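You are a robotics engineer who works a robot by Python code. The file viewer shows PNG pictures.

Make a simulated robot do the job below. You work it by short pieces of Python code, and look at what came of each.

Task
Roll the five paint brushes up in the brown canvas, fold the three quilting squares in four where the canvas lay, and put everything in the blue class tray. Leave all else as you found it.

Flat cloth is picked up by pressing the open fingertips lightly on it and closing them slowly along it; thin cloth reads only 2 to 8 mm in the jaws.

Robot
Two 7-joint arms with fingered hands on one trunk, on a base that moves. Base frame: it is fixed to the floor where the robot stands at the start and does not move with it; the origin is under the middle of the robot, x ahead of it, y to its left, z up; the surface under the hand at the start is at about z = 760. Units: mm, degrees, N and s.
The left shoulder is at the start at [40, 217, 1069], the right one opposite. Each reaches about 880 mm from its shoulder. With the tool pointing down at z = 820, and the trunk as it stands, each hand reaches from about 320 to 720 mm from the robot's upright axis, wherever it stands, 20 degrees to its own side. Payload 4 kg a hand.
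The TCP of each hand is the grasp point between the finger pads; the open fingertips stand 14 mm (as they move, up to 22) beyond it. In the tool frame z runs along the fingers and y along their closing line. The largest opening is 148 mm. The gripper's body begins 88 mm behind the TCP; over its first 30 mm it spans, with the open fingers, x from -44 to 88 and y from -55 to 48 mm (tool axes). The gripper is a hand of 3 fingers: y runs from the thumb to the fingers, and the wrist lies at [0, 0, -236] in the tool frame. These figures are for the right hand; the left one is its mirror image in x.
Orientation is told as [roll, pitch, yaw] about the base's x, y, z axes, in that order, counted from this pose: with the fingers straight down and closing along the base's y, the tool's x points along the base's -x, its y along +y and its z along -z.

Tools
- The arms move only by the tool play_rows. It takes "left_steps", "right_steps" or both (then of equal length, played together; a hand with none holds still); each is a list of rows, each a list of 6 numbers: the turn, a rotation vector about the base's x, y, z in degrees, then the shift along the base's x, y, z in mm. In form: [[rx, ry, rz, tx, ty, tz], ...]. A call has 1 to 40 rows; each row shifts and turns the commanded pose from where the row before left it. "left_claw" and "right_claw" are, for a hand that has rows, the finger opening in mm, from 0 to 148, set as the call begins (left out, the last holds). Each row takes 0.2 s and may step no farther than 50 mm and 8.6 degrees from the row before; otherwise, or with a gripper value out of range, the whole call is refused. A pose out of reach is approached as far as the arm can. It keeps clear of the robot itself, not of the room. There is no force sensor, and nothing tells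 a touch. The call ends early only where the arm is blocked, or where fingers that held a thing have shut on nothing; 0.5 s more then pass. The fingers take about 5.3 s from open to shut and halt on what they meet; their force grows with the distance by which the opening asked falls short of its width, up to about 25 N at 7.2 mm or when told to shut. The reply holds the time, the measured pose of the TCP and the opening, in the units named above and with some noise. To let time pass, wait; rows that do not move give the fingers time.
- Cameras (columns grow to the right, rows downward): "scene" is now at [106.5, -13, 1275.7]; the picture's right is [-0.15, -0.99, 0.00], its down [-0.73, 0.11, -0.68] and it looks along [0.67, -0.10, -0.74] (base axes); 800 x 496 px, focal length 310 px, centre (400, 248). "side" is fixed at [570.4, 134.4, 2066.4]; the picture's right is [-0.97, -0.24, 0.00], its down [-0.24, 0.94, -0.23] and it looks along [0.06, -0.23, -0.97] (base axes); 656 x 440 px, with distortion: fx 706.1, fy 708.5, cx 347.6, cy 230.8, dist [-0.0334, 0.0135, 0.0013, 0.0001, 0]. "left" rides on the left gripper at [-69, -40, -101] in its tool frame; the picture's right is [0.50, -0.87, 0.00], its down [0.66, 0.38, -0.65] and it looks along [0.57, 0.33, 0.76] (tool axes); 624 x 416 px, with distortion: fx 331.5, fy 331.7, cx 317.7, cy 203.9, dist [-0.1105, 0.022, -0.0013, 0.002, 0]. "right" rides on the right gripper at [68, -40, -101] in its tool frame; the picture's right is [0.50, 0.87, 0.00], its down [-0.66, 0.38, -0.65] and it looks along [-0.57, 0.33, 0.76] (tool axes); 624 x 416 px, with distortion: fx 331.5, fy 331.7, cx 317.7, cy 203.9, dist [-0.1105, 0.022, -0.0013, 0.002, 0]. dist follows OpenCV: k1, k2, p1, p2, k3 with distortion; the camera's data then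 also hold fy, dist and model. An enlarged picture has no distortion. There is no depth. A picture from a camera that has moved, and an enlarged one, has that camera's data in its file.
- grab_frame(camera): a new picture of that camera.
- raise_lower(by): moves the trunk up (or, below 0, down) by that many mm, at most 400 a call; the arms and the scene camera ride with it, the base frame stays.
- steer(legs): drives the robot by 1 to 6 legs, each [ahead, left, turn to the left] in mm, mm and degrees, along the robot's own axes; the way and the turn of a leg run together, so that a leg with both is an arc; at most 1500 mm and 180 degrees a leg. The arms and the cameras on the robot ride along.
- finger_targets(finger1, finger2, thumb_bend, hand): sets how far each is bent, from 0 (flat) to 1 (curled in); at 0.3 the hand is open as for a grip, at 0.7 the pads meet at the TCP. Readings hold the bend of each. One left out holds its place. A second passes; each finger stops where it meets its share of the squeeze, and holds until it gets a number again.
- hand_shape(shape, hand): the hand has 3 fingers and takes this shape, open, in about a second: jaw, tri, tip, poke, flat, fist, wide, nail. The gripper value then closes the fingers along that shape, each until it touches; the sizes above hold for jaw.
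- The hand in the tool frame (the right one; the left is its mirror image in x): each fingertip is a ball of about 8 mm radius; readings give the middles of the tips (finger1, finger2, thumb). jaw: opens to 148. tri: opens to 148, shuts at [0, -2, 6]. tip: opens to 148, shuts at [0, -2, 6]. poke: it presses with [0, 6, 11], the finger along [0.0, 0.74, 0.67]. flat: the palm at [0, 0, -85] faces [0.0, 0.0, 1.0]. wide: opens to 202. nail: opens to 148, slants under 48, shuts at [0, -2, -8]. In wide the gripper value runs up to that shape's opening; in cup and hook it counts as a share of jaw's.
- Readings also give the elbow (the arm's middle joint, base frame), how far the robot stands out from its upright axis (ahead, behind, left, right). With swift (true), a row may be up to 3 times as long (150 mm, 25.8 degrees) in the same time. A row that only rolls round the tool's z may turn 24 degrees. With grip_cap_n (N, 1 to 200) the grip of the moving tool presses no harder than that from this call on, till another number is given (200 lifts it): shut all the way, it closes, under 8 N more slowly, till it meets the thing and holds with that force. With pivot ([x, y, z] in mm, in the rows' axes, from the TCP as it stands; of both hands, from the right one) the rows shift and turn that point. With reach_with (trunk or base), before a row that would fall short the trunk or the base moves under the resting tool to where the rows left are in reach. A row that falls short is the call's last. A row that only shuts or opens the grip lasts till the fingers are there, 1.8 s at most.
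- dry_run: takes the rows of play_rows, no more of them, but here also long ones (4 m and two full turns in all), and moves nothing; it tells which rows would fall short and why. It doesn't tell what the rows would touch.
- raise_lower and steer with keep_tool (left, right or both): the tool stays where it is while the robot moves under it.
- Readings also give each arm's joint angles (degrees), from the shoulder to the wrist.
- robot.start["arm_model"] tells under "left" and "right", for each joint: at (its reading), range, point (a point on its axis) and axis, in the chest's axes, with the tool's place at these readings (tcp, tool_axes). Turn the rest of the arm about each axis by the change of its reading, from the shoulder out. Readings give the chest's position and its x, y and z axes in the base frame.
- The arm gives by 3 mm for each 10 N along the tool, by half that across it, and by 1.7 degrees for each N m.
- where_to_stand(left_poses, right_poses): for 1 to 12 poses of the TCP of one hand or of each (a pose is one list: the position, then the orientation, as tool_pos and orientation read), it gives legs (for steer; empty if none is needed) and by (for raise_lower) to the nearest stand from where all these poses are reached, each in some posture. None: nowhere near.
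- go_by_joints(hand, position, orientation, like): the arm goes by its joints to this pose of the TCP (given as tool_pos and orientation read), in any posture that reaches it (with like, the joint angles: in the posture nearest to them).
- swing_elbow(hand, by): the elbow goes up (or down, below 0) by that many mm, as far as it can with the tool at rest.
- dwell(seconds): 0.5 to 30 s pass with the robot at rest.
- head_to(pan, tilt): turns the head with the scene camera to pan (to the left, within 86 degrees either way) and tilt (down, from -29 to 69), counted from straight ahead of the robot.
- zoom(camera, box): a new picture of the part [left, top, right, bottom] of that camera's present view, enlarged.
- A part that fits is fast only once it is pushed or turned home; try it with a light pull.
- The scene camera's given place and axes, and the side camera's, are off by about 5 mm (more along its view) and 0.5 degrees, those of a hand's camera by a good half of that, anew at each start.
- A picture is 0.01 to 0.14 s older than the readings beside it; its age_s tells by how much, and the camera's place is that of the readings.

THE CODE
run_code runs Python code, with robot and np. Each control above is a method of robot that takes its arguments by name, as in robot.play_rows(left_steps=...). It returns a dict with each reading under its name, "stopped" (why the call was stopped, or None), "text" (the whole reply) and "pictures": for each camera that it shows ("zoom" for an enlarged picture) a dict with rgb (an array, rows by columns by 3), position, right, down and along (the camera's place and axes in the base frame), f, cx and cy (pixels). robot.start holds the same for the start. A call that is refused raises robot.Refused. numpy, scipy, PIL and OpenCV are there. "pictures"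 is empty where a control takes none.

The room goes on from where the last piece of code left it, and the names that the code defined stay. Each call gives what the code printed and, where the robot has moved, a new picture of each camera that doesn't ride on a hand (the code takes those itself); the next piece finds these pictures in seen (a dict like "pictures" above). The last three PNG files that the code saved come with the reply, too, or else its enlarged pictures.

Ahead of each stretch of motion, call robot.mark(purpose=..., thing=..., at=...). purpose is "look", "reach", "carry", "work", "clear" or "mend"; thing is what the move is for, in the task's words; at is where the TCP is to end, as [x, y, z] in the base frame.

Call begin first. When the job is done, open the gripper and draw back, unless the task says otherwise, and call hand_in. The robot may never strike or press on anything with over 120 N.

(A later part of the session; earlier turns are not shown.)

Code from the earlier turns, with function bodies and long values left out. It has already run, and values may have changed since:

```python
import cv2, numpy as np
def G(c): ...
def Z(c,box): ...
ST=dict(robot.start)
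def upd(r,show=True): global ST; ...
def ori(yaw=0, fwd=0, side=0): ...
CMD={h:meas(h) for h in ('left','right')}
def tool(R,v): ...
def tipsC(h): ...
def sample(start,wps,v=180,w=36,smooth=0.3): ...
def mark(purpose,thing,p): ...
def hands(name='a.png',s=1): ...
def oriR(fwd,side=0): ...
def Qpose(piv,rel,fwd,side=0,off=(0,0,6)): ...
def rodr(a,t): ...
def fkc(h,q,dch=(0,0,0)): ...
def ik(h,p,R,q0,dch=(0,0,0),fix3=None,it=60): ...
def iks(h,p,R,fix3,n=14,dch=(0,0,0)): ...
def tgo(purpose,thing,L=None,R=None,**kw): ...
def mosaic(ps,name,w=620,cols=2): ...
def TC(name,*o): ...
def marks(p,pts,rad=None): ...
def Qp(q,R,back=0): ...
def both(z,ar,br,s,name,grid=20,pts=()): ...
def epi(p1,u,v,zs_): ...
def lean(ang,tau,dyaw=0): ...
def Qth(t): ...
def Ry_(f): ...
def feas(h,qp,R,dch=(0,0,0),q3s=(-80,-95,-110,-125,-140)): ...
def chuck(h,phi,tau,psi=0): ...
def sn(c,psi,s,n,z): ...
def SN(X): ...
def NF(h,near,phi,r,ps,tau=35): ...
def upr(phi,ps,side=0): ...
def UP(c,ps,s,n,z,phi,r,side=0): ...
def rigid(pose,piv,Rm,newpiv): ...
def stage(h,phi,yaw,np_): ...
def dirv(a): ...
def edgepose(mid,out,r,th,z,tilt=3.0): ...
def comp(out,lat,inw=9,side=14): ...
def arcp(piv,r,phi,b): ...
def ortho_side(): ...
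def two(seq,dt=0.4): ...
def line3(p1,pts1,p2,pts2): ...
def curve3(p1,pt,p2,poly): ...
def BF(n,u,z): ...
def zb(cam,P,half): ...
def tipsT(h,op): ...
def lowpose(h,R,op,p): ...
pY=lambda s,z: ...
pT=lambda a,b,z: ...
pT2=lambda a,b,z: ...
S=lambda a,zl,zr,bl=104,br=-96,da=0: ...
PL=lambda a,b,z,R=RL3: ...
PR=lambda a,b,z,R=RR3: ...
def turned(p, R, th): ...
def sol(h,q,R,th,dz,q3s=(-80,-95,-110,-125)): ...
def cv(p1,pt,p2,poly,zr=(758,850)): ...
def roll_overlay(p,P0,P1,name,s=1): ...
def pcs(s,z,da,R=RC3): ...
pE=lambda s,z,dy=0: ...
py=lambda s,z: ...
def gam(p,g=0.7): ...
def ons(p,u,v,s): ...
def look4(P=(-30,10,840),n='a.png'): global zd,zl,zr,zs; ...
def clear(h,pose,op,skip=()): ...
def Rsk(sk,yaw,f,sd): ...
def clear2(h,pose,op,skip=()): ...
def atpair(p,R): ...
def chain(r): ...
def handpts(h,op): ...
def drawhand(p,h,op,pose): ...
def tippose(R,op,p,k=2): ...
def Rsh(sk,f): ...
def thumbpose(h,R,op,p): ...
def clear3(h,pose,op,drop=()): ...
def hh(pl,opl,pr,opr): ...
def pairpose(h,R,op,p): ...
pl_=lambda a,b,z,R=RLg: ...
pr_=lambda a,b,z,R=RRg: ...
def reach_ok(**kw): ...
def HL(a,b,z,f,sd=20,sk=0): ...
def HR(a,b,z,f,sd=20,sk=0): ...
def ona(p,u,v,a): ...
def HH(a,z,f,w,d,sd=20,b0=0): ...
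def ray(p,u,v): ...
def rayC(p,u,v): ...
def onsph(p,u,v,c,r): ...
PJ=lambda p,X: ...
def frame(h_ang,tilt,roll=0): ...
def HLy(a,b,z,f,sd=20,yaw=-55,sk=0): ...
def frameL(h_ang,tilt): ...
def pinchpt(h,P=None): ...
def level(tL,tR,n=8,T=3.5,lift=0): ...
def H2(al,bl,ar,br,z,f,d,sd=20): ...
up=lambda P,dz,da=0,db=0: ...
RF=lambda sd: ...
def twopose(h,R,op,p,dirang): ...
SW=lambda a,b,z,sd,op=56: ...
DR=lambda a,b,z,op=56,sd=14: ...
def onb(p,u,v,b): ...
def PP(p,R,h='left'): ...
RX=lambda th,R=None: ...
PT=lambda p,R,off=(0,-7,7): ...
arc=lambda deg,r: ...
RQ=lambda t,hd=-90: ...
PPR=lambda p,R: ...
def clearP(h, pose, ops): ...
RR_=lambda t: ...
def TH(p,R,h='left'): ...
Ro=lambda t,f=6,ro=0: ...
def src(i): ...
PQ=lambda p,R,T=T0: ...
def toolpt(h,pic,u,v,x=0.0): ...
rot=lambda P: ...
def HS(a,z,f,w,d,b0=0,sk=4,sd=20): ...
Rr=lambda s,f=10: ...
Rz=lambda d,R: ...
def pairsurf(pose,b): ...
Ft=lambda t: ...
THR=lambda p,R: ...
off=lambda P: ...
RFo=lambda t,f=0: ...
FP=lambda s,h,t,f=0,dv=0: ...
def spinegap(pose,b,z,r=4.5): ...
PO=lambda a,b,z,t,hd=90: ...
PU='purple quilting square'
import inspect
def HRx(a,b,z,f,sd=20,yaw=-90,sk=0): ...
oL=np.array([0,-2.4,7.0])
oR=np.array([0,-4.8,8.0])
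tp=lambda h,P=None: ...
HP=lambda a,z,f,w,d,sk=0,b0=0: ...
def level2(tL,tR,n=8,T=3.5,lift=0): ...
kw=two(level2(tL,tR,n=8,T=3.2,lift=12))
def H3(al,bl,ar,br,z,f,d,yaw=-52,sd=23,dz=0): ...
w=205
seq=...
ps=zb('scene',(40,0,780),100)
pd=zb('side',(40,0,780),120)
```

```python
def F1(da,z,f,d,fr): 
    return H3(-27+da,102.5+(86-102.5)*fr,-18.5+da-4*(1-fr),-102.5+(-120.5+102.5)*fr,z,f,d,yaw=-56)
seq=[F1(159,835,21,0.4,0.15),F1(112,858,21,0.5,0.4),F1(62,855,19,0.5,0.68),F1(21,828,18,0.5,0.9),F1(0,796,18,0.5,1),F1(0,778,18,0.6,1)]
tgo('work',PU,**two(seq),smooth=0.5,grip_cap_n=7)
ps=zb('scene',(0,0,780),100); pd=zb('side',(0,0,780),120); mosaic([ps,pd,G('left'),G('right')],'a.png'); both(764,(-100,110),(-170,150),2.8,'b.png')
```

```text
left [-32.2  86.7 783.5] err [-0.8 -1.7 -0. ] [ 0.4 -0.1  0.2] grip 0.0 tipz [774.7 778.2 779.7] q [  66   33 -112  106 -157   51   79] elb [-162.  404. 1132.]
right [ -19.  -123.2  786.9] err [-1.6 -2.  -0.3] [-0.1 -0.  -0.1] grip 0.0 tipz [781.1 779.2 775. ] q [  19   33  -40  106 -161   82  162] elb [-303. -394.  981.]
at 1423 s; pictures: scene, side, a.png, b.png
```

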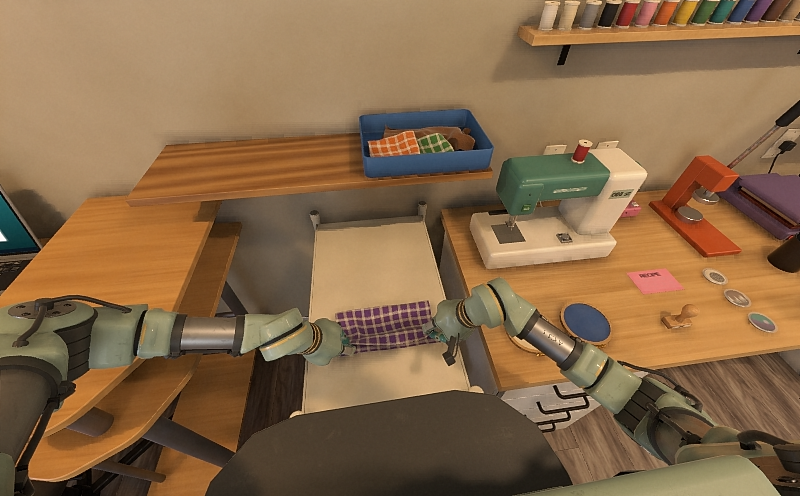

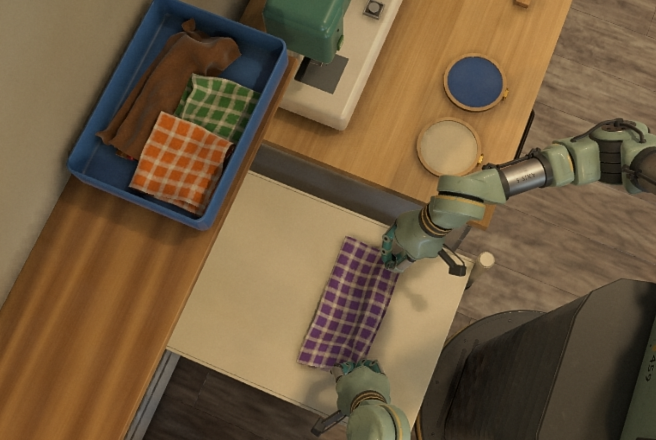

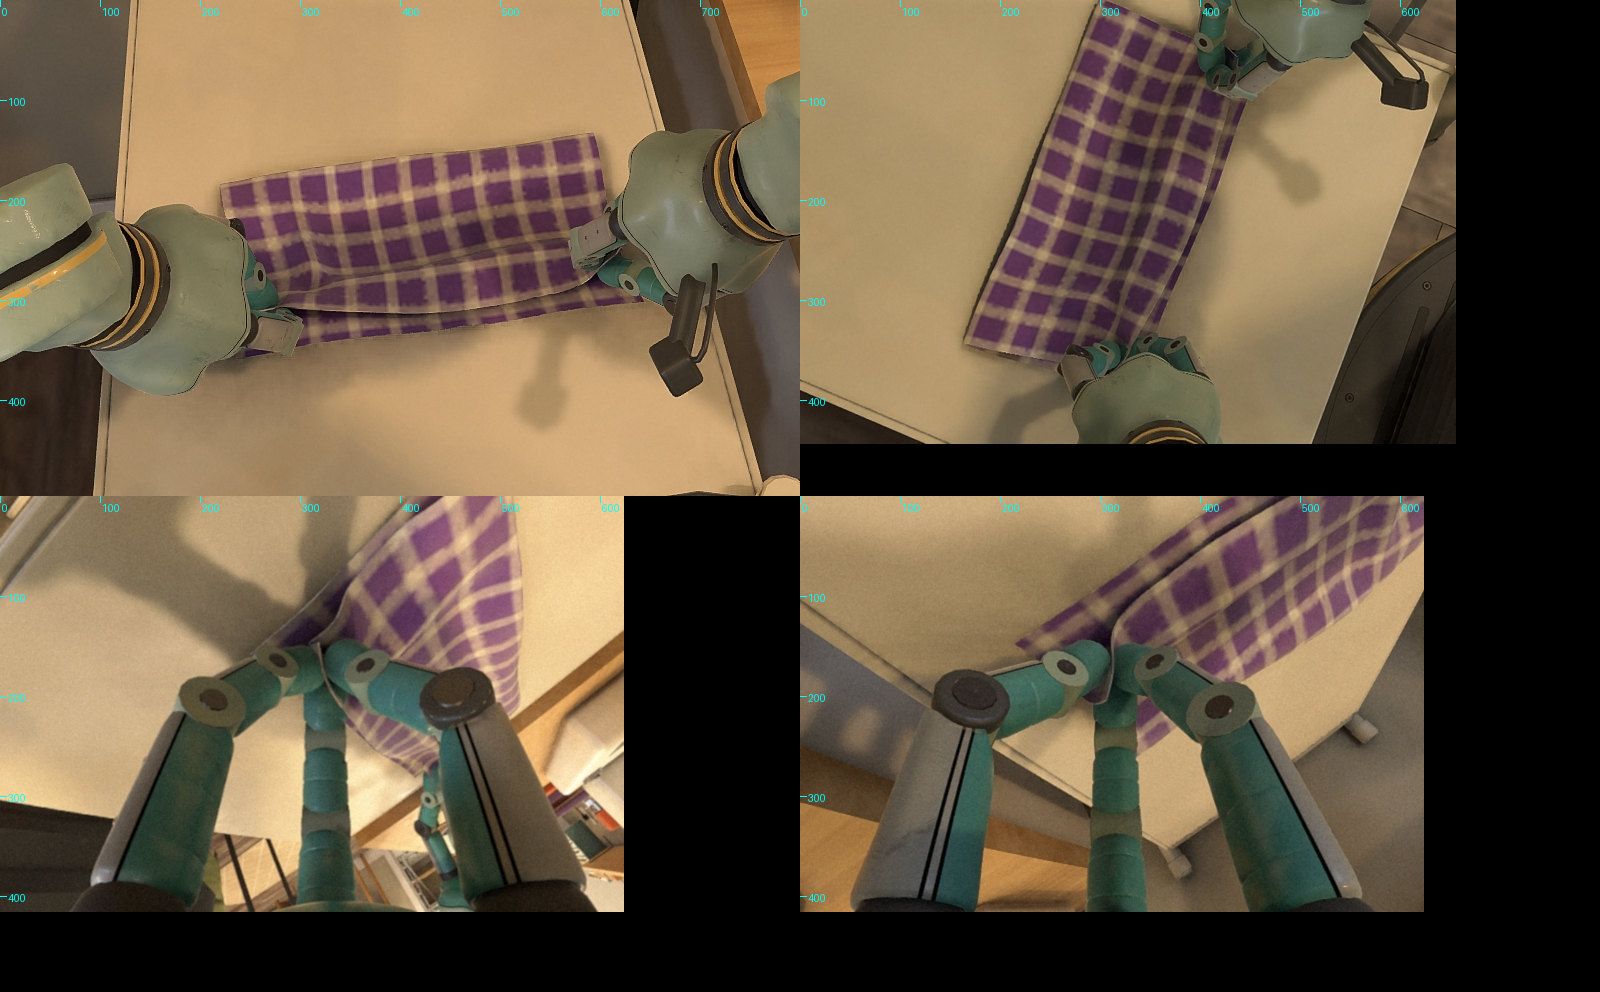

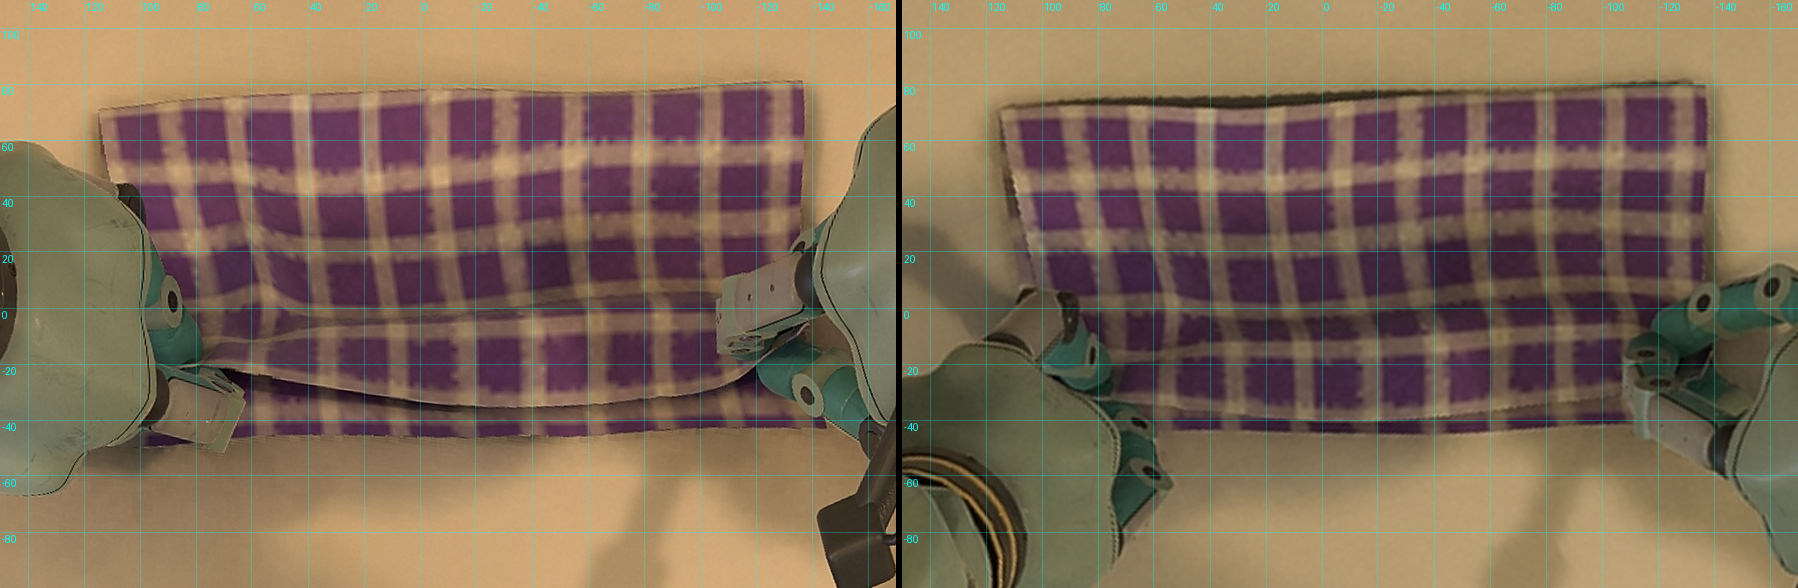

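```python
s2=[H3(-29,86,-21,-121,781,18,0.5,yaw=-56),H3(-42,86.5,-35,-124,783,17,0.6,yaw=-54),H3(-64,94,-55,-136,790,14,0.5,yaw=-48),H3(-70,106,-60,-140,830,8,0.5,yaw=-34,sd=18)]
tgo('clear',PU,**two(s2),smooth=0.3,lc=26,rc=26,w=42)
ps=zb('scene',(0,0,770),100); pd=zb('side',(0,0,770),120); mosaic([ps,pd,G('left'),G('right')],'a.png'); both(764,(-100,110),(-170,150),2.8,'b.png')
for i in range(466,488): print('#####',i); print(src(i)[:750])
```

```text
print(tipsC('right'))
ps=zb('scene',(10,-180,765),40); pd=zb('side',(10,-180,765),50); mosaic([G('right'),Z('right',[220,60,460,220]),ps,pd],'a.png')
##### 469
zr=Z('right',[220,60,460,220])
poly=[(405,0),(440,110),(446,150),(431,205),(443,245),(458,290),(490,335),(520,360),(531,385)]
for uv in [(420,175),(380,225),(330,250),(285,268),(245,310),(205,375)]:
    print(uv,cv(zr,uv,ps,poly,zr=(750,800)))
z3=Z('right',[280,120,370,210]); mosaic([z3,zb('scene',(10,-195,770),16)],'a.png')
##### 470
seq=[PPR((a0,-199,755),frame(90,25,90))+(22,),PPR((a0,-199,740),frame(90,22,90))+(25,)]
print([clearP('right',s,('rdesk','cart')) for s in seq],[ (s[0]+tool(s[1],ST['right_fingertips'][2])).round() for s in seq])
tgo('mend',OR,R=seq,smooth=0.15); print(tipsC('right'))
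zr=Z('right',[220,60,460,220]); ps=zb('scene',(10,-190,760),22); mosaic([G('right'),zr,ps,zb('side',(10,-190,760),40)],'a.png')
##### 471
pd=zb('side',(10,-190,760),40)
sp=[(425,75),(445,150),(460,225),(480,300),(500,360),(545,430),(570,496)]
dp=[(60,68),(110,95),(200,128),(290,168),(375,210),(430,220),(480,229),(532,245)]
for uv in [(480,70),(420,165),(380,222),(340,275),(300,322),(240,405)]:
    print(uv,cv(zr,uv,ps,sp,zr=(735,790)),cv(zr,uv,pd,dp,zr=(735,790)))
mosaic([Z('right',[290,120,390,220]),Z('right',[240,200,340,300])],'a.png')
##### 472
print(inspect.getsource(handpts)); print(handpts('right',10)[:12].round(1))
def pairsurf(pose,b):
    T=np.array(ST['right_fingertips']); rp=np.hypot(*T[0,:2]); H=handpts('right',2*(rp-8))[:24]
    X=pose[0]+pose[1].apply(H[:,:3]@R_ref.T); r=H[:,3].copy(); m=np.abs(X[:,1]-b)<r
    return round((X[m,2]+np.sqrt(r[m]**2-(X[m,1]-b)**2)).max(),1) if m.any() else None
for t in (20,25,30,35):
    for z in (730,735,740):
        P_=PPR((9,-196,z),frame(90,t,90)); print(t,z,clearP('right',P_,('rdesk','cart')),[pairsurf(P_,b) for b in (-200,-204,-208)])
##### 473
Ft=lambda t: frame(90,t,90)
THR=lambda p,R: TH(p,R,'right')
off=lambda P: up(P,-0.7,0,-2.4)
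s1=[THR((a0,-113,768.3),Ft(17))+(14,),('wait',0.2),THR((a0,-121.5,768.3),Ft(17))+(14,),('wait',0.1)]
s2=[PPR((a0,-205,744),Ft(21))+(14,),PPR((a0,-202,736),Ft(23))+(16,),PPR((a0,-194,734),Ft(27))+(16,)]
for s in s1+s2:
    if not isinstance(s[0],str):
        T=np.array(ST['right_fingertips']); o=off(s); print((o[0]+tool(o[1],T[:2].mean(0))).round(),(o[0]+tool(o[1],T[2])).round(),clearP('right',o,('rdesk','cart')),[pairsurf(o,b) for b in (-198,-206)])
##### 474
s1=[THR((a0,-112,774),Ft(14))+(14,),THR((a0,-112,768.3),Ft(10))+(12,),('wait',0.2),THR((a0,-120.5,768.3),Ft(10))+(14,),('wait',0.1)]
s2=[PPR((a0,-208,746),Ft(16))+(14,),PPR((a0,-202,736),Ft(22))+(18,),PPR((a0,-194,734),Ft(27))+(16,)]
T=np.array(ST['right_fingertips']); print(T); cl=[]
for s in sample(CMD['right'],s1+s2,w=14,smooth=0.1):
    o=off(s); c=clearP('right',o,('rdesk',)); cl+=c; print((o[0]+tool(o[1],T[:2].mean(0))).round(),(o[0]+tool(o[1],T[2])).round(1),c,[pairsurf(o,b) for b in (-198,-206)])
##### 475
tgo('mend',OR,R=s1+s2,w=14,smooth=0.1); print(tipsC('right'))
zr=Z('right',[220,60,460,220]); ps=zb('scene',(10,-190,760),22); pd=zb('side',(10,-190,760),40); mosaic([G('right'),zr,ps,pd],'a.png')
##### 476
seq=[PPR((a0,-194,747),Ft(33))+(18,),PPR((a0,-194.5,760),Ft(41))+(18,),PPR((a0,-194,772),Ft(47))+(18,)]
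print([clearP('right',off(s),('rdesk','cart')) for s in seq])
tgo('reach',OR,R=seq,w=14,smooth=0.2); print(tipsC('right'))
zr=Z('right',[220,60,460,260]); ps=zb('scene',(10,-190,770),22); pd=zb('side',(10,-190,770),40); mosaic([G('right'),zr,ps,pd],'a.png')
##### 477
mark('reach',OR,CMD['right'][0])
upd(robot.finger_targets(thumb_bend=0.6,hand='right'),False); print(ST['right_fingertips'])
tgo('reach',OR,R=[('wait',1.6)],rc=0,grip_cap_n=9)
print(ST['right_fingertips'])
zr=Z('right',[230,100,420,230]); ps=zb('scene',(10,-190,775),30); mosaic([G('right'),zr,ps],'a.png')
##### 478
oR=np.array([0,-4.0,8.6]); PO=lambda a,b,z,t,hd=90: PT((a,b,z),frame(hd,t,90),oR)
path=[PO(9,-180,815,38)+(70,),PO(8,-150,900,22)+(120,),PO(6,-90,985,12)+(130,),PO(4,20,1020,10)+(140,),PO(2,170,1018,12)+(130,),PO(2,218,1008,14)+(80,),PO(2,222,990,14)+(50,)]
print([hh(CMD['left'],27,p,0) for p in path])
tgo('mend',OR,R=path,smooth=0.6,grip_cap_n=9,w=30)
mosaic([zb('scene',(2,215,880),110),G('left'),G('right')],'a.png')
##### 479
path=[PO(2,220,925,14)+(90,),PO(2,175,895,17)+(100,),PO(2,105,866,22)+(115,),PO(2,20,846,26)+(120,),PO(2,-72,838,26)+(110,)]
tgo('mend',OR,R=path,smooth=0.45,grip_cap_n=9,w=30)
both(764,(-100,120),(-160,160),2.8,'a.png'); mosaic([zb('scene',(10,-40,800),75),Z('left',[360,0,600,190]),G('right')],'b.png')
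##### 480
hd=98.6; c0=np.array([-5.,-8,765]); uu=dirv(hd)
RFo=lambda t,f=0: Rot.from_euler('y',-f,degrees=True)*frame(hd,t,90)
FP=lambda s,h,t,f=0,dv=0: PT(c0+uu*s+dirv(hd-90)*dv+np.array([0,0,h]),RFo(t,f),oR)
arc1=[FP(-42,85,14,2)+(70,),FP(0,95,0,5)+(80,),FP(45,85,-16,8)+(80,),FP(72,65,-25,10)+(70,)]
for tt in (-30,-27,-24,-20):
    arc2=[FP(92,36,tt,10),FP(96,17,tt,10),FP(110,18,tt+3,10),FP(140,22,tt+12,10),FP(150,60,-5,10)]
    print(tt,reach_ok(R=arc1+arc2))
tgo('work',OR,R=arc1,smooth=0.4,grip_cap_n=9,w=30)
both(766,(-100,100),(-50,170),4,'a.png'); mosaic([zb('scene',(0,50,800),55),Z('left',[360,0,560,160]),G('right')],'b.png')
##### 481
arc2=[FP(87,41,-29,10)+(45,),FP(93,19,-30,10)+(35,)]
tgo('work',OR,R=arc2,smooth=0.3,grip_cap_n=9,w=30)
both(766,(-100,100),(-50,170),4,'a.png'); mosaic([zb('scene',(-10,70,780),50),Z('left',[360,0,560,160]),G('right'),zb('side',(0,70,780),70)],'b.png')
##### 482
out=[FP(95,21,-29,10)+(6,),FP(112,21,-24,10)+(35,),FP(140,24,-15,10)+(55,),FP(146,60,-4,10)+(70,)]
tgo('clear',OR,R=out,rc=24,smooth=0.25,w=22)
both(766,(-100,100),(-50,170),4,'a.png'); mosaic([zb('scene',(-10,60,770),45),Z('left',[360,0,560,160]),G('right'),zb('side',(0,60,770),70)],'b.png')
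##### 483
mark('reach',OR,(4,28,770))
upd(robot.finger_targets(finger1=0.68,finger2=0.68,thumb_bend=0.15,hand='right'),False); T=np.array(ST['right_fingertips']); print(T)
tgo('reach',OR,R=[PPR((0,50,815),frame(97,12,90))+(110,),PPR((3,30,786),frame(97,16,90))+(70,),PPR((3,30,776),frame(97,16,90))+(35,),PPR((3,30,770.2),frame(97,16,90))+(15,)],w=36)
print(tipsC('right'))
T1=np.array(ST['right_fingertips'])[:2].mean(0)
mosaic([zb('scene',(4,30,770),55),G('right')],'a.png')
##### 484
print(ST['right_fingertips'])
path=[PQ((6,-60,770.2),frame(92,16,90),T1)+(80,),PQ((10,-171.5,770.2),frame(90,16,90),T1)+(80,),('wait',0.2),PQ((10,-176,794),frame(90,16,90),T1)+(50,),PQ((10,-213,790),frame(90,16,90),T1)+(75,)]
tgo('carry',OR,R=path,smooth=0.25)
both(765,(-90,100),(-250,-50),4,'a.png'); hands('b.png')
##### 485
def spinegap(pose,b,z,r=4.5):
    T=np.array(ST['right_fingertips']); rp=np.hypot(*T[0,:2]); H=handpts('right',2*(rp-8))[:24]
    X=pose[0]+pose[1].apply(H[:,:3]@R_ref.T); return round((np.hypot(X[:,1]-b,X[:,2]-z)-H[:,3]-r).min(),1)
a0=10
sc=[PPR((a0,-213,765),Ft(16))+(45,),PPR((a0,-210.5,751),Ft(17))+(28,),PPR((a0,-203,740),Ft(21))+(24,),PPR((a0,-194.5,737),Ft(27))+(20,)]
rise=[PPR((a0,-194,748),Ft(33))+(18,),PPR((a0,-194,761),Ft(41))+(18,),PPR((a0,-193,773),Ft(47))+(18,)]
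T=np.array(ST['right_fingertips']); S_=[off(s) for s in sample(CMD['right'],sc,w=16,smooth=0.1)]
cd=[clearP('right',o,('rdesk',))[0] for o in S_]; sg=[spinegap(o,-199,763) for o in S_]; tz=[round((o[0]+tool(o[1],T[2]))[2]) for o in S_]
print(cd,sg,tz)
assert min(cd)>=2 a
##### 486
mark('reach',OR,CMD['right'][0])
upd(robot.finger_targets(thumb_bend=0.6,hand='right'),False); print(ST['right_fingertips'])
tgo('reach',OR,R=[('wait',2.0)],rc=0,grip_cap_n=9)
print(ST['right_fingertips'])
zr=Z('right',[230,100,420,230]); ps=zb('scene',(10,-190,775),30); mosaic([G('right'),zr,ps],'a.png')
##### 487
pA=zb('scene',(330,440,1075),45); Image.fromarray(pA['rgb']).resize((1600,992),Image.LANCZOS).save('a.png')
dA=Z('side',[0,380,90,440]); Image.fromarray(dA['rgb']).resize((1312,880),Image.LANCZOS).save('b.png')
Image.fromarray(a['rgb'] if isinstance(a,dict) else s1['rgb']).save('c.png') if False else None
at 1426 s; pictures: scene, side, a.png, b.png
```

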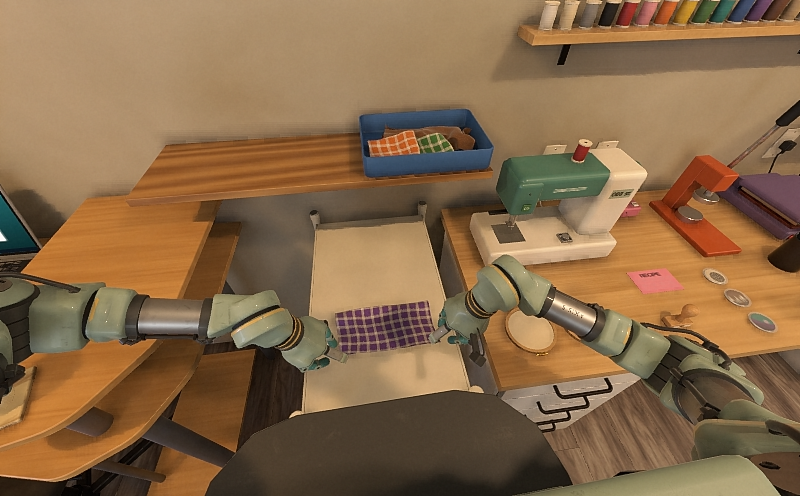

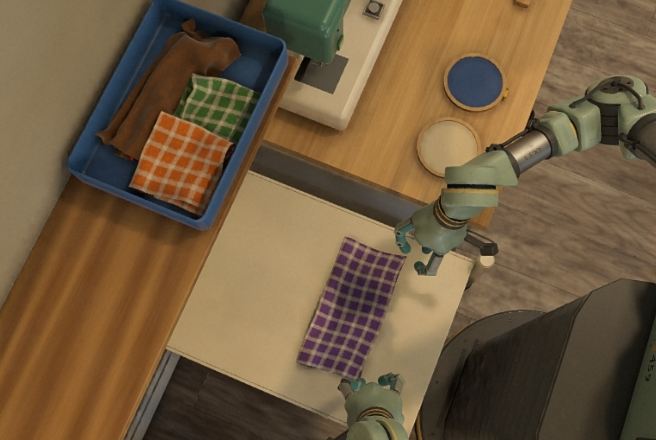

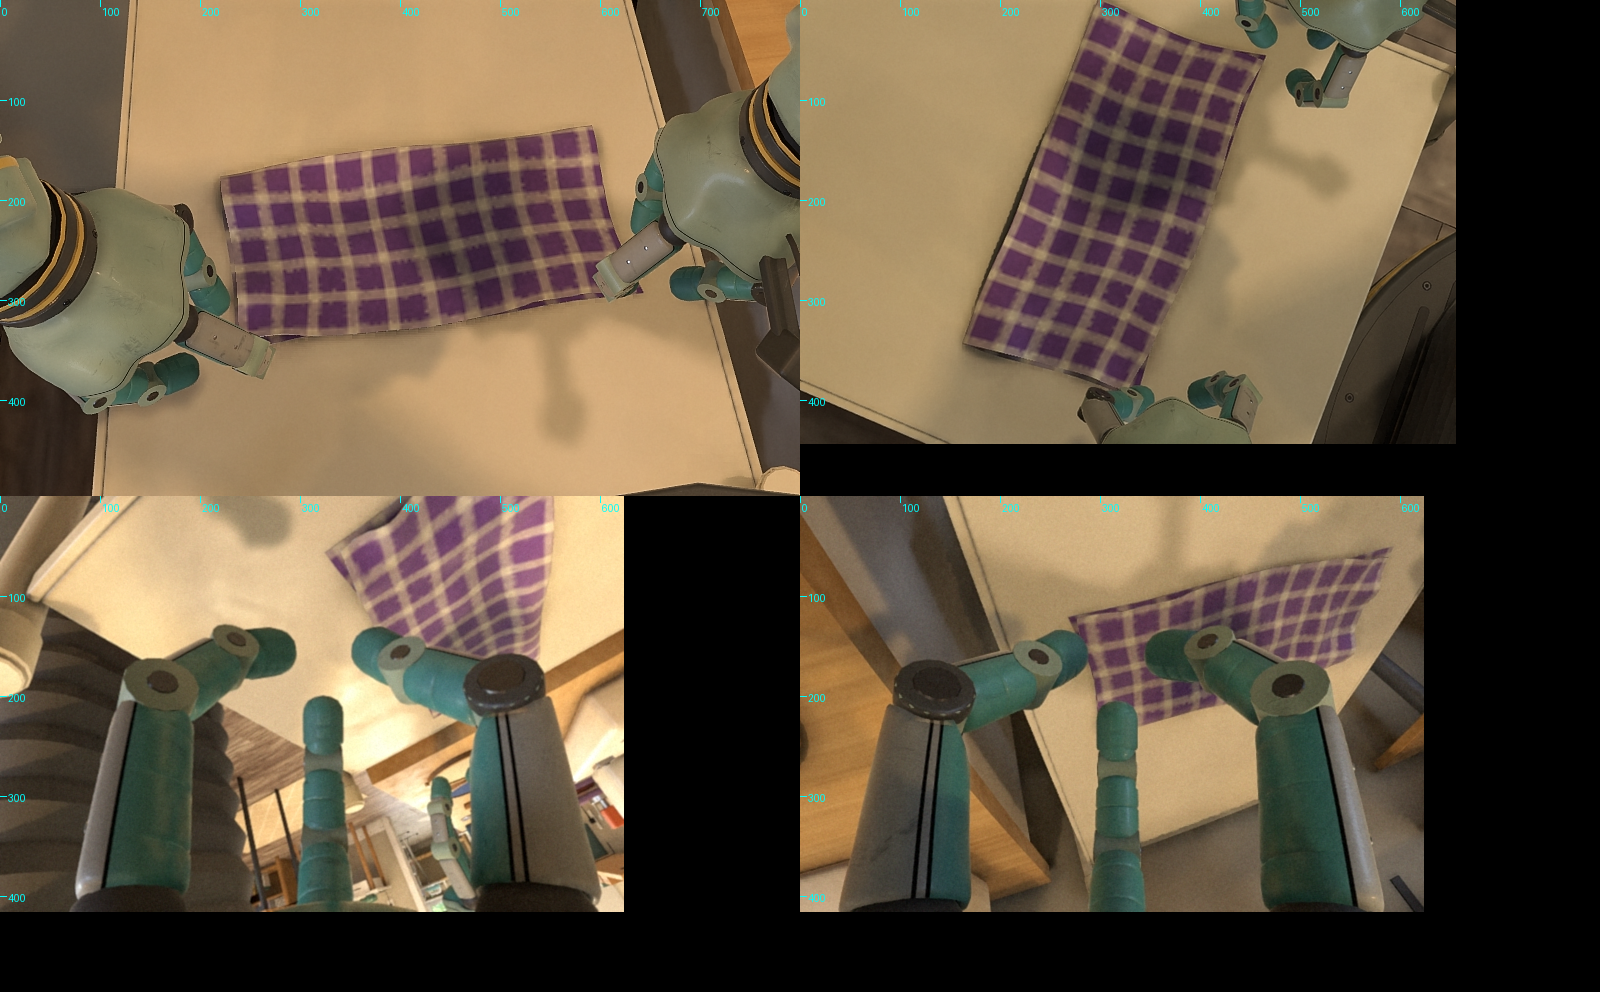

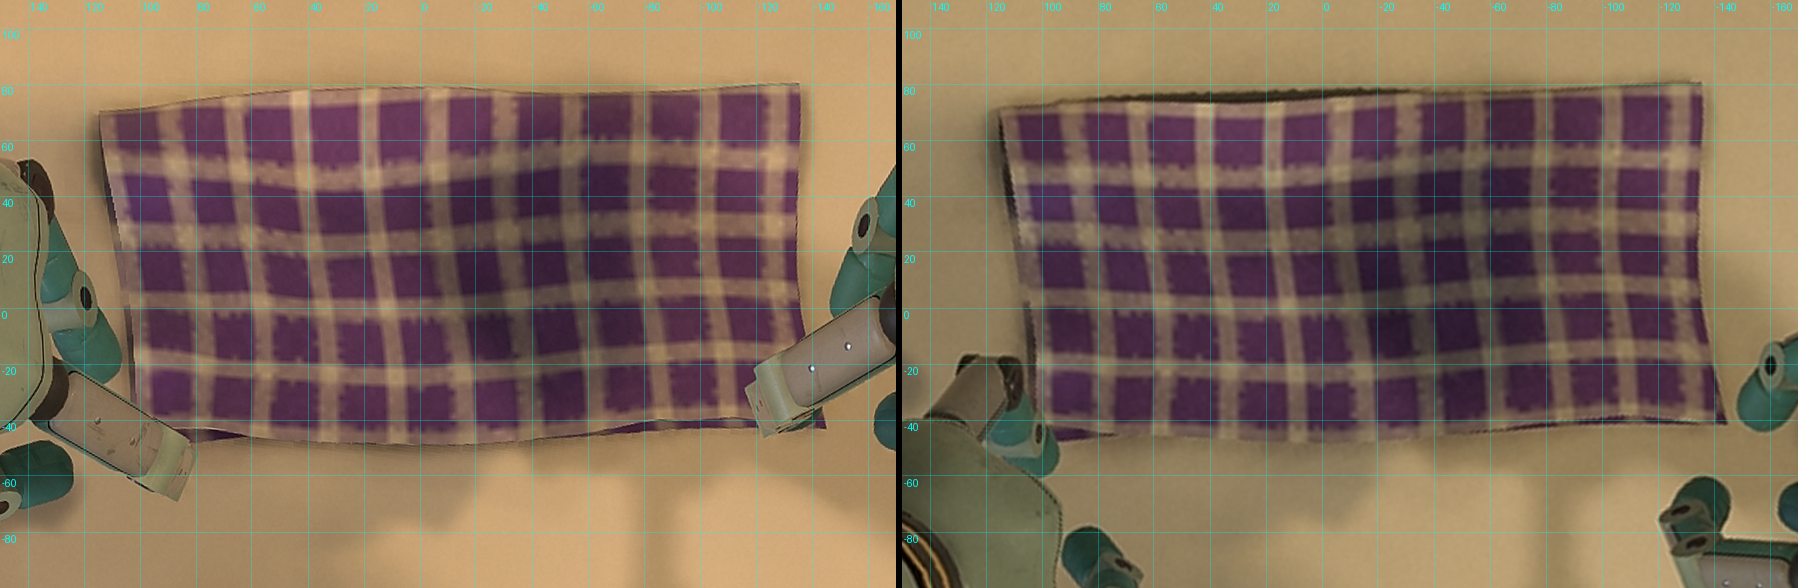

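```python
mark('reach',PU,(18,-97,768))
upd(robot.finger_targets(finger1=0.68,finger2=0.68,thumb_bend=0.15,hand='right'),False); T=np.array(ST['right_fingertips']); print(T)
Lw=Qp((-60,290,1070),ori(70,5,-15))
Rp=[PPR((-35,-135,845),Rsk(0,40,4,12))+(60,),PPR((0,-112,822),Rsk(0,115,2,12))+(60,),PPR((18,-97,786),Ft(13))+(60,),PPR((18,-97,775),Ft(13))+(35,),PPR((18,-97,768.1),Ft(13))+(15,)]
Lp=[Qp((-70,190,930),ori(85,8,-18))+(130,),Lw+(130,)]
S_=sample(CMD['right'],Rp,w=42); print(len(S_),min((s[0]+tool(s[1],T[2]))[2] for s in S_),reach_ok(L=Lp,R=Rp,w=42))
tgo('reach',PU,L=Lp,R=Rp,w=42)
print(tipsC('right'),ST['right_fingertips'])
mosaic([zb('scene',(18,-100,770),55),G('right')],'a.png')
```

```text
[[ 11.6   7.4   6. ]
 [-11.8   7.2   6. ]
 [  0.1 -50.4   8.1]]
31 779.033498699592 True
left [ -61.3  290.8 1076.1] err [-0.8 -0.8  0.3] [-0.1  0.2  0.2] grip 25.4 tipz [1064.5 1072.2 1074.4] q [ 118   64 -120  119  -97   78    5] elb [-287.  541. 1345.]
right [ 17.6 -93.2 776.1] err [-0.5 -2.   0.5] [-0.2  0.3  0. ] grip 98.0 tipz [769.9 768.8 807.7] q [  65   29 -100   83 -121   66  -49] elb [-128. -355. 1127.]
[[ 28.  -97.7 769.9]
 [  7.2 -97.6 768.8]
 [ 17.4   8.6 807.7]] [[10.4, 5.8, 5.0], [-10.4, 5.9, 6.2], [-0.4, -106.3, -8.3]]
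at 1435 s; pictures: scene, side, a.png
```

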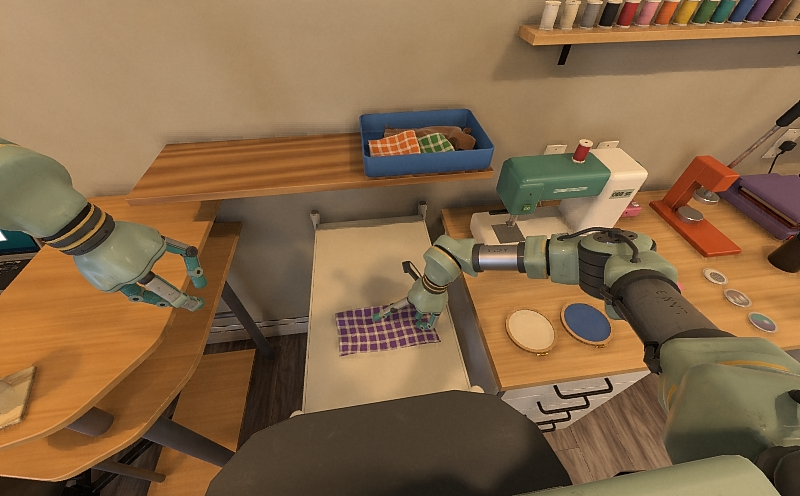

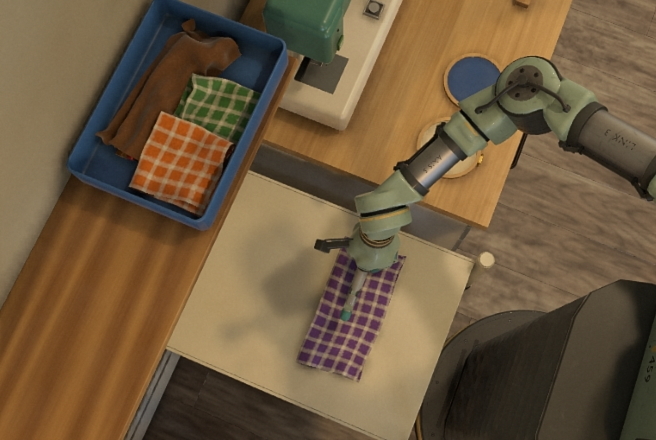

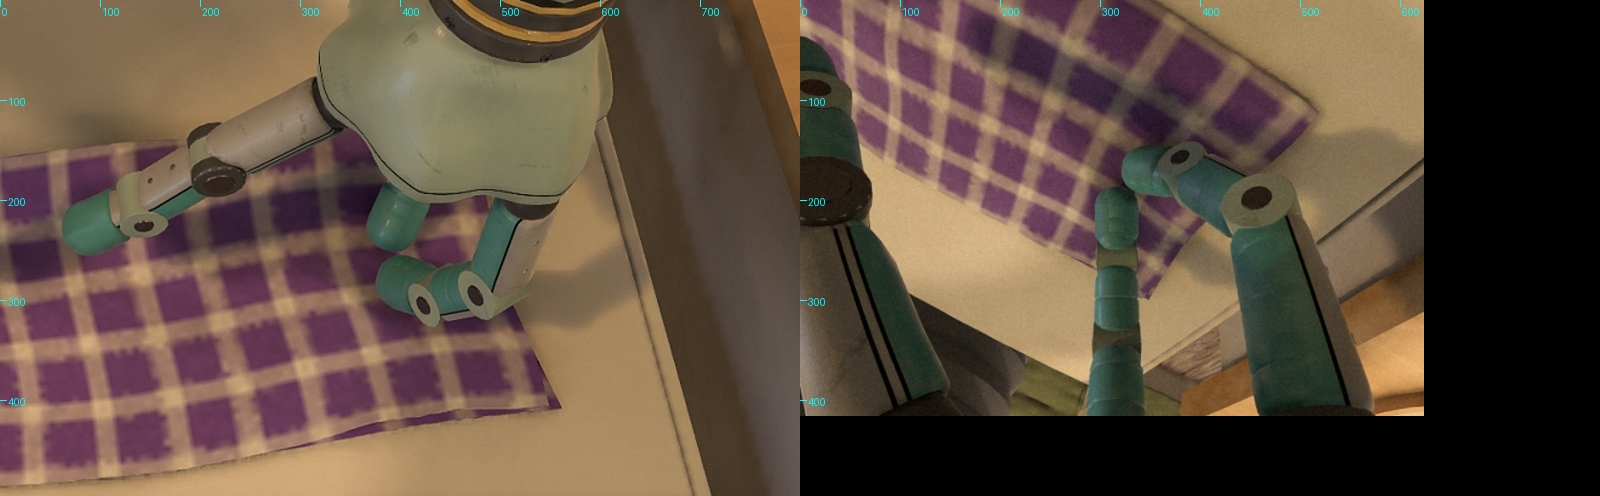

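```python
T1=np.array(ST['right_fingertips'])[:2].mean(0); c_=CMD['right'][0]+tool(CMD['right'][1],T1); print(c_)
path=[PQ((18,-99,768.0),Ft(13),T1)+(20,),PQ((18,-163.5,768.0),Ft(13),T1)+(60,),('wait',0.2),PQ((17,-168,792),Ft(15),T1)+(50,),PQ((12,-216,790),Ft(15),T1)+(75,)]
tgo('work',PU,R=path,smooth=0.25)
both(764,(-100,120),(-250,70),2.8,'a.png'); pr=G('right'); ps=zb('scene',(15,-190,765),45); pd=zb('side',(15,-190,765),55); mosaic([pr,Z('right',[200,0,500,200]),ps,pd],'b.png'); print(tipsC('right'))
```

```text
[ 18.1 -95.7 768.8]
right [  11.1 -213.5  796.1] err [-0.9 -1.7 -0.8] [0.1 0.1 0.1] grip 98.3 tipz [788.7 788.6 831.8] q [  66   45  -98   88 -113   63  -64] elb [-175. -445. 1153.]
[[  21.1 -217.7  788.7]
 [   0.7 -217.6  788.6]
 [  10.6 -113.   831.8]]
at 1438 s; pictures: scene, side, a.png, b.png
```

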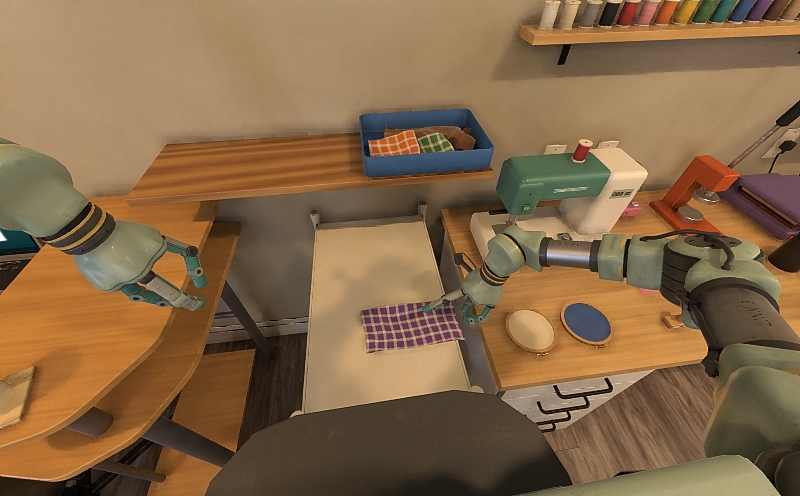

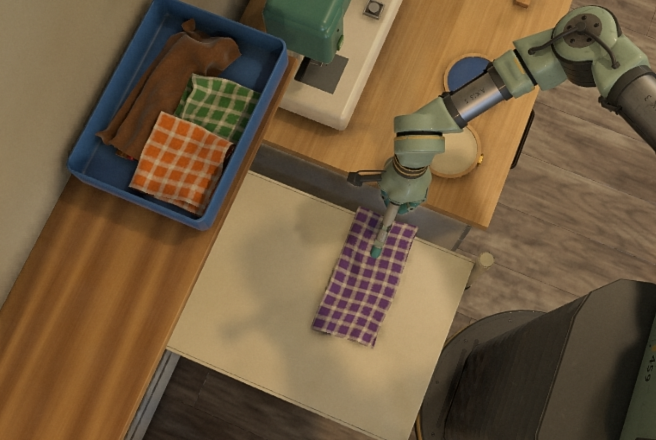

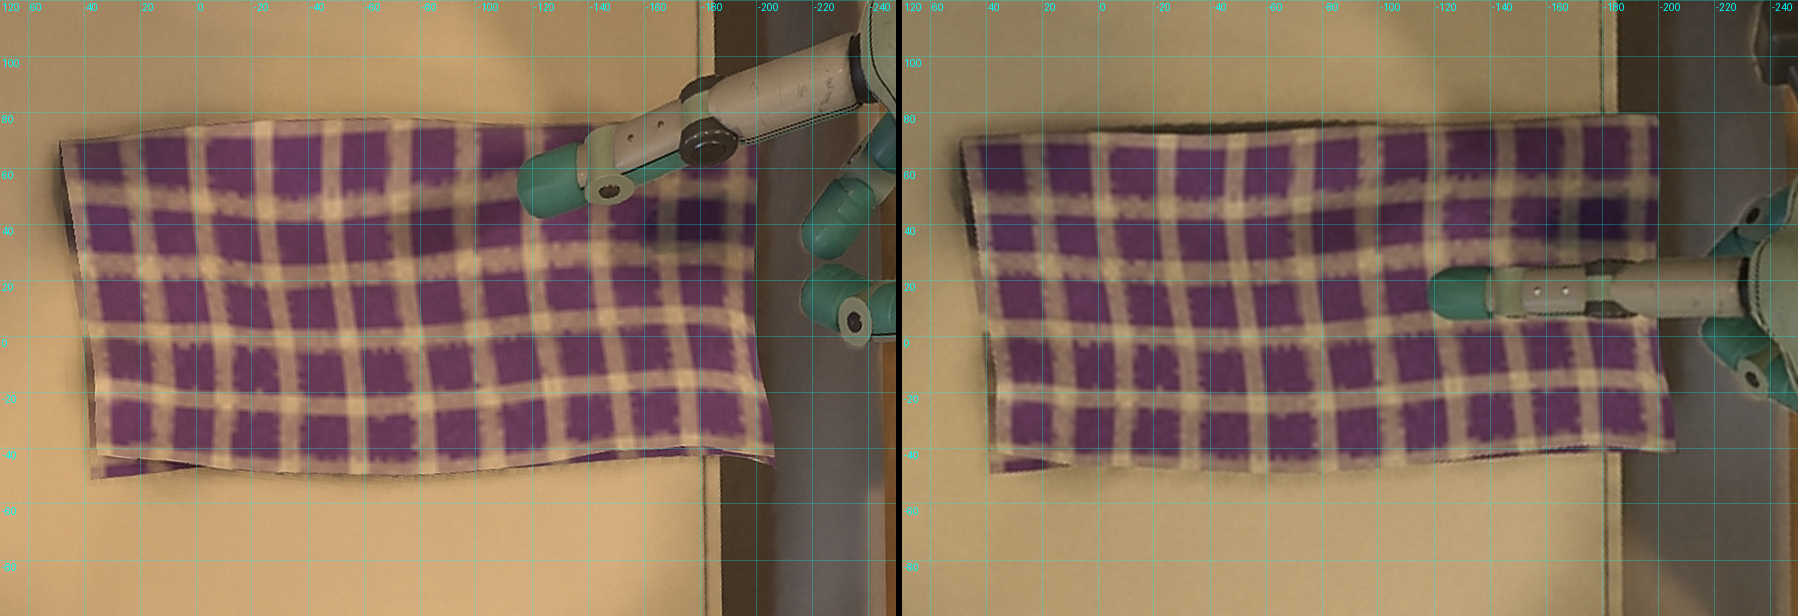

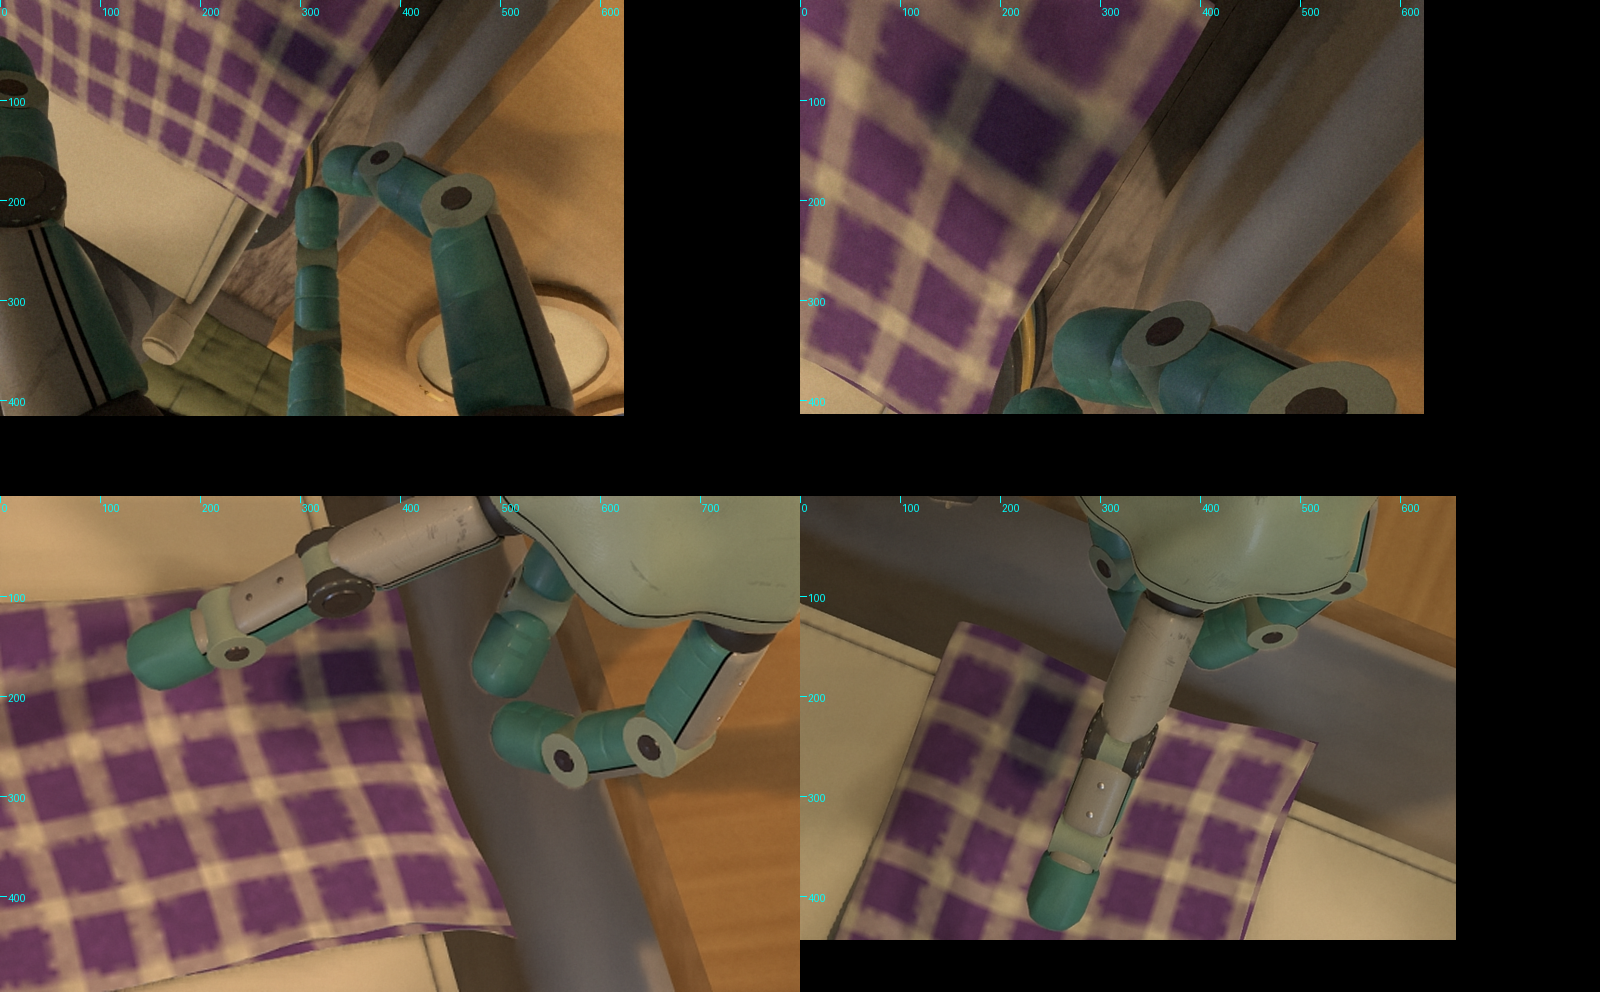

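```python
a0=12
T=np.array(ST['right_fingertips']); print(T)
s0=[PPR((a0,-213,765),Ft(13))+(45,)]
s1=[THR((a0,-103,775),Ft(11))+(28,),THR((a0,-103,768.6),Ft(9.5))+(12,),('wait',0.2),THR((a0,-110.5,768.6),Ft(9.5))+(14,),('wait',0.1)]
s2=[PPR((a0,-212,737),Ft(14))+(14,),PPR((a0,-202,734.5),Ft(21))+(18,),PPR((a0,-194,734),Ft(27))+(16,)]
for s in sample(CMD['right'],s0+s1+s2,w=14,smooth=0.1):
    o=off(s); c=clearP('right',o,('rdesk',)); print((o[0]+tool(o[1],T[:2].mean(0))).round(),(o[0]+tool(o[1],T[2])).round(1),c,[pairsurf(o,b) for b in (-198,-202,-206)])
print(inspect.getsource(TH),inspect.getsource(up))
print(TC('corner',(ps,517,443),(pd,517,247),(pr,279,219)))
```

```text
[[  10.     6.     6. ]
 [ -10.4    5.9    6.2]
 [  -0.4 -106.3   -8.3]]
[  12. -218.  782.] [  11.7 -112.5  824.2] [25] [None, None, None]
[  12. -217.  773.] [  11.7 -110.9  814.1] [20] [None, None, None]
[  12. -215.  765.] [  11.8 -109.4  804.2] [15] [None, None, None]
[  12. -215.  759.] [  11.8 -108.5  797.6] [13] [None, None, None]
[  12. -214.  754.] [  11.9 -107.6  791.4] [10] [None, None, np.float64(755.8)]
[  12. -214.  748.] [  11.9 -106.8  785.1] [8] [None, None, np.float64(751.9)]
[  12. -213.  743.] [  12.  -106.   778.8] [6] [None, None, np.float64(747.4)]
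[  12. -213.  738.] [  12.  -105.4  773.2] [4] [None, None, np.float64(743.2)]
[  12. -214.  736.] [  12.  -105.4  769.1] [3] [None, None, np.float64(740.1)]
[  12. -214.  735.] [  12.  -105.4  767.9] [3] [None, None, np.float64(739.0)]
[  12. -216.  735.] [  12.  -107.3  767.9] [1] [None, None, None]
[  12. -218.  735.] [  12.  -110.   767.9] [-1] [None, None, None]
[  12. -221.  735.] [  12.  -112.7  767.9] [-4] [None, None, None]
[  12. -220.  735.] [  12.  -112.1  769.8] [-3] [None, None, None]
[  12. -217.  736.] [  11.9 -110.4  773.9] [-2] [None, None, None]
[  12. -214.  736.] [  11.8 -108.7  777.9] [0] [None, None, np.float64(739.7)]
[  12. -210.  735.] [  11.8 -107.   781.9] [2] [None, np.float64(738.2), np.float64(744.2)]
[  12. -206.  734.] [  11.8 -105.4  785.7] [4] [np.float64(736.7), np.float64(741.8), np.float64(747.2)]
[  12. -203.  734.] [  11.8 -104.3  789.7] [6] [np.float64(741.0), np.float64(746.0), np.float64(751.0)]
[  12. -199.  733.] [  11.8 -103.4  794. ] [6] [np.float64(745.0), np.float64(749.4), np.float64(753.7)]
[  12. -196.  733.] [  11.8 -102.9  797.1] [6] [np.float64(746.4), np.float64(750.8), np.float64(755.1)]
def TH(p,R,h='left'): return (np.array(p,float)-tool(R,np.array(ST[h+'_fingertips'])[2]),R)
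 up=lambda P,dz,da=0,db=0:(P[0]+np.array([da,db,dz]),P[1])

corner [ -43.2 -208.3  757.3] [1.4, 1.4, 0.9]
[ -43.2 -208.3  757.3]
at 1438 s; pictures: none, as the robot has not moved
```

```python
s0=[PPR((a0,-212,765),Ft(13))+(45,),PPR((a0,-210,750),Ft(12))+(30,)]
s1=[THR((a0,-95.5,775),Ft(10.5))+(25,),THR((a0,-94.5,768.7),Ft(9.5))+(12,),('wait',0.2),THR((a0,-102,768.7),Ft(9.5))+(14,),('wait',0.1)]
s2=[PPR((a0,-207,735.5),Ft(15))+(14,),PPR((a0,-200,734.5),Ft(21))+(18,),PPR((a0,-194,734),Ft(27))+(16,)]
cl=[]
for s in sample(CMD['right'],s0+s1+s2,w=14,smooth=0.1):
    o=off(s); c=clearP('right',o,('rdesk',)); cl+=c; print((o[0]+tool(o[1],T[:2].mean(0))).round(),c,[pairsurf(o,b) for b in (-201,-207)],end=' | ')
assert min(cl)>=2
tgo('reach',PU,R=s0+s1+s2,w=14,smooth=0.1); print(tipsC('right'))
zr=Z('right',[220,60,460,220]); ps=zb('scene',(12,-190,760),26); pd=zb('side',(12,-190,760),45); mosaic([G('right'),zr,ps,pd],'a.png'); both(764,(-100,120),(-250,70),2.8,'b.png')
```

```text
[  12. -217.  782.] [25] [None, None] | [  12. -216.  774.] [20] [None, None] | [  12. -215.  765.] [16] [None, np.float64(769.4)] | [  12. -214.  759.] [14] [None, np.float64(764.6)] | [  12. -213.  753.] [11] [None, np.float64(759.6)] | [  12. -212.  748.] [10] [None, np.float64(757.5)] | [  12. -209.  744.] [10] [np.float64(747.9), np.float64(758.3)] | [  12. -206.  740.] [11] [np.float64(748.6), np.float64(759.1)] | [  12. -205.  738.] [11] [np.float64(747.8), np.float64(759.1)] | [  12. -205.  736.] [11] [np.float64(746.1), np.float64(757.8)] | [  12. -205.  735.] [11] [np.float64(745.8), np.float64(757.5)] | [  12. -208.  735.] [9] [np.float64(740.7), np.float64(752.6)] | [  12. -210.  735.] [6] [None, np.float64(747.0)] | [  12. -213.  735.] [4] [None, np.float64(741.8)] | [  12. -212.  735.]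 [4] [None, np.float64(744.4)] | [  12. -210.  735.] [4] [None, np.float64(746.3)] | [  12. -207.  734.] [4] [np.float64(740.4), np.float64(748.9)] | [  12. -204.  734.] [6] [np.float64(744.1), np.float64(751.7)] | [  12. -201.  734.] [7] [np.float64(746.3), np.float64(754.0)] | [  12. -198.  733.] [6] [np.float64(749.0), np.float64(755.4)] | [  12. -196.  733.] [6] [np.float64(750.1), np.float64(756.6)] | right [  11.9 -193.7  741.9] err [-0.3 -2.3 -0.2] [-0.2  0.1  0.3] grip 98.5 tipz [733.8 733.7 797.1] q [ 54  42 -90  75 -97  54 -82] elb [-191. -430. 1101.]
[[  21.9 -196.3  733.8]
 [   1.5 -196.3  733.7]
 [  11.7 -101.4  797.1]]
at 1443 s; pictures: scene, side, a.png, b.png
```

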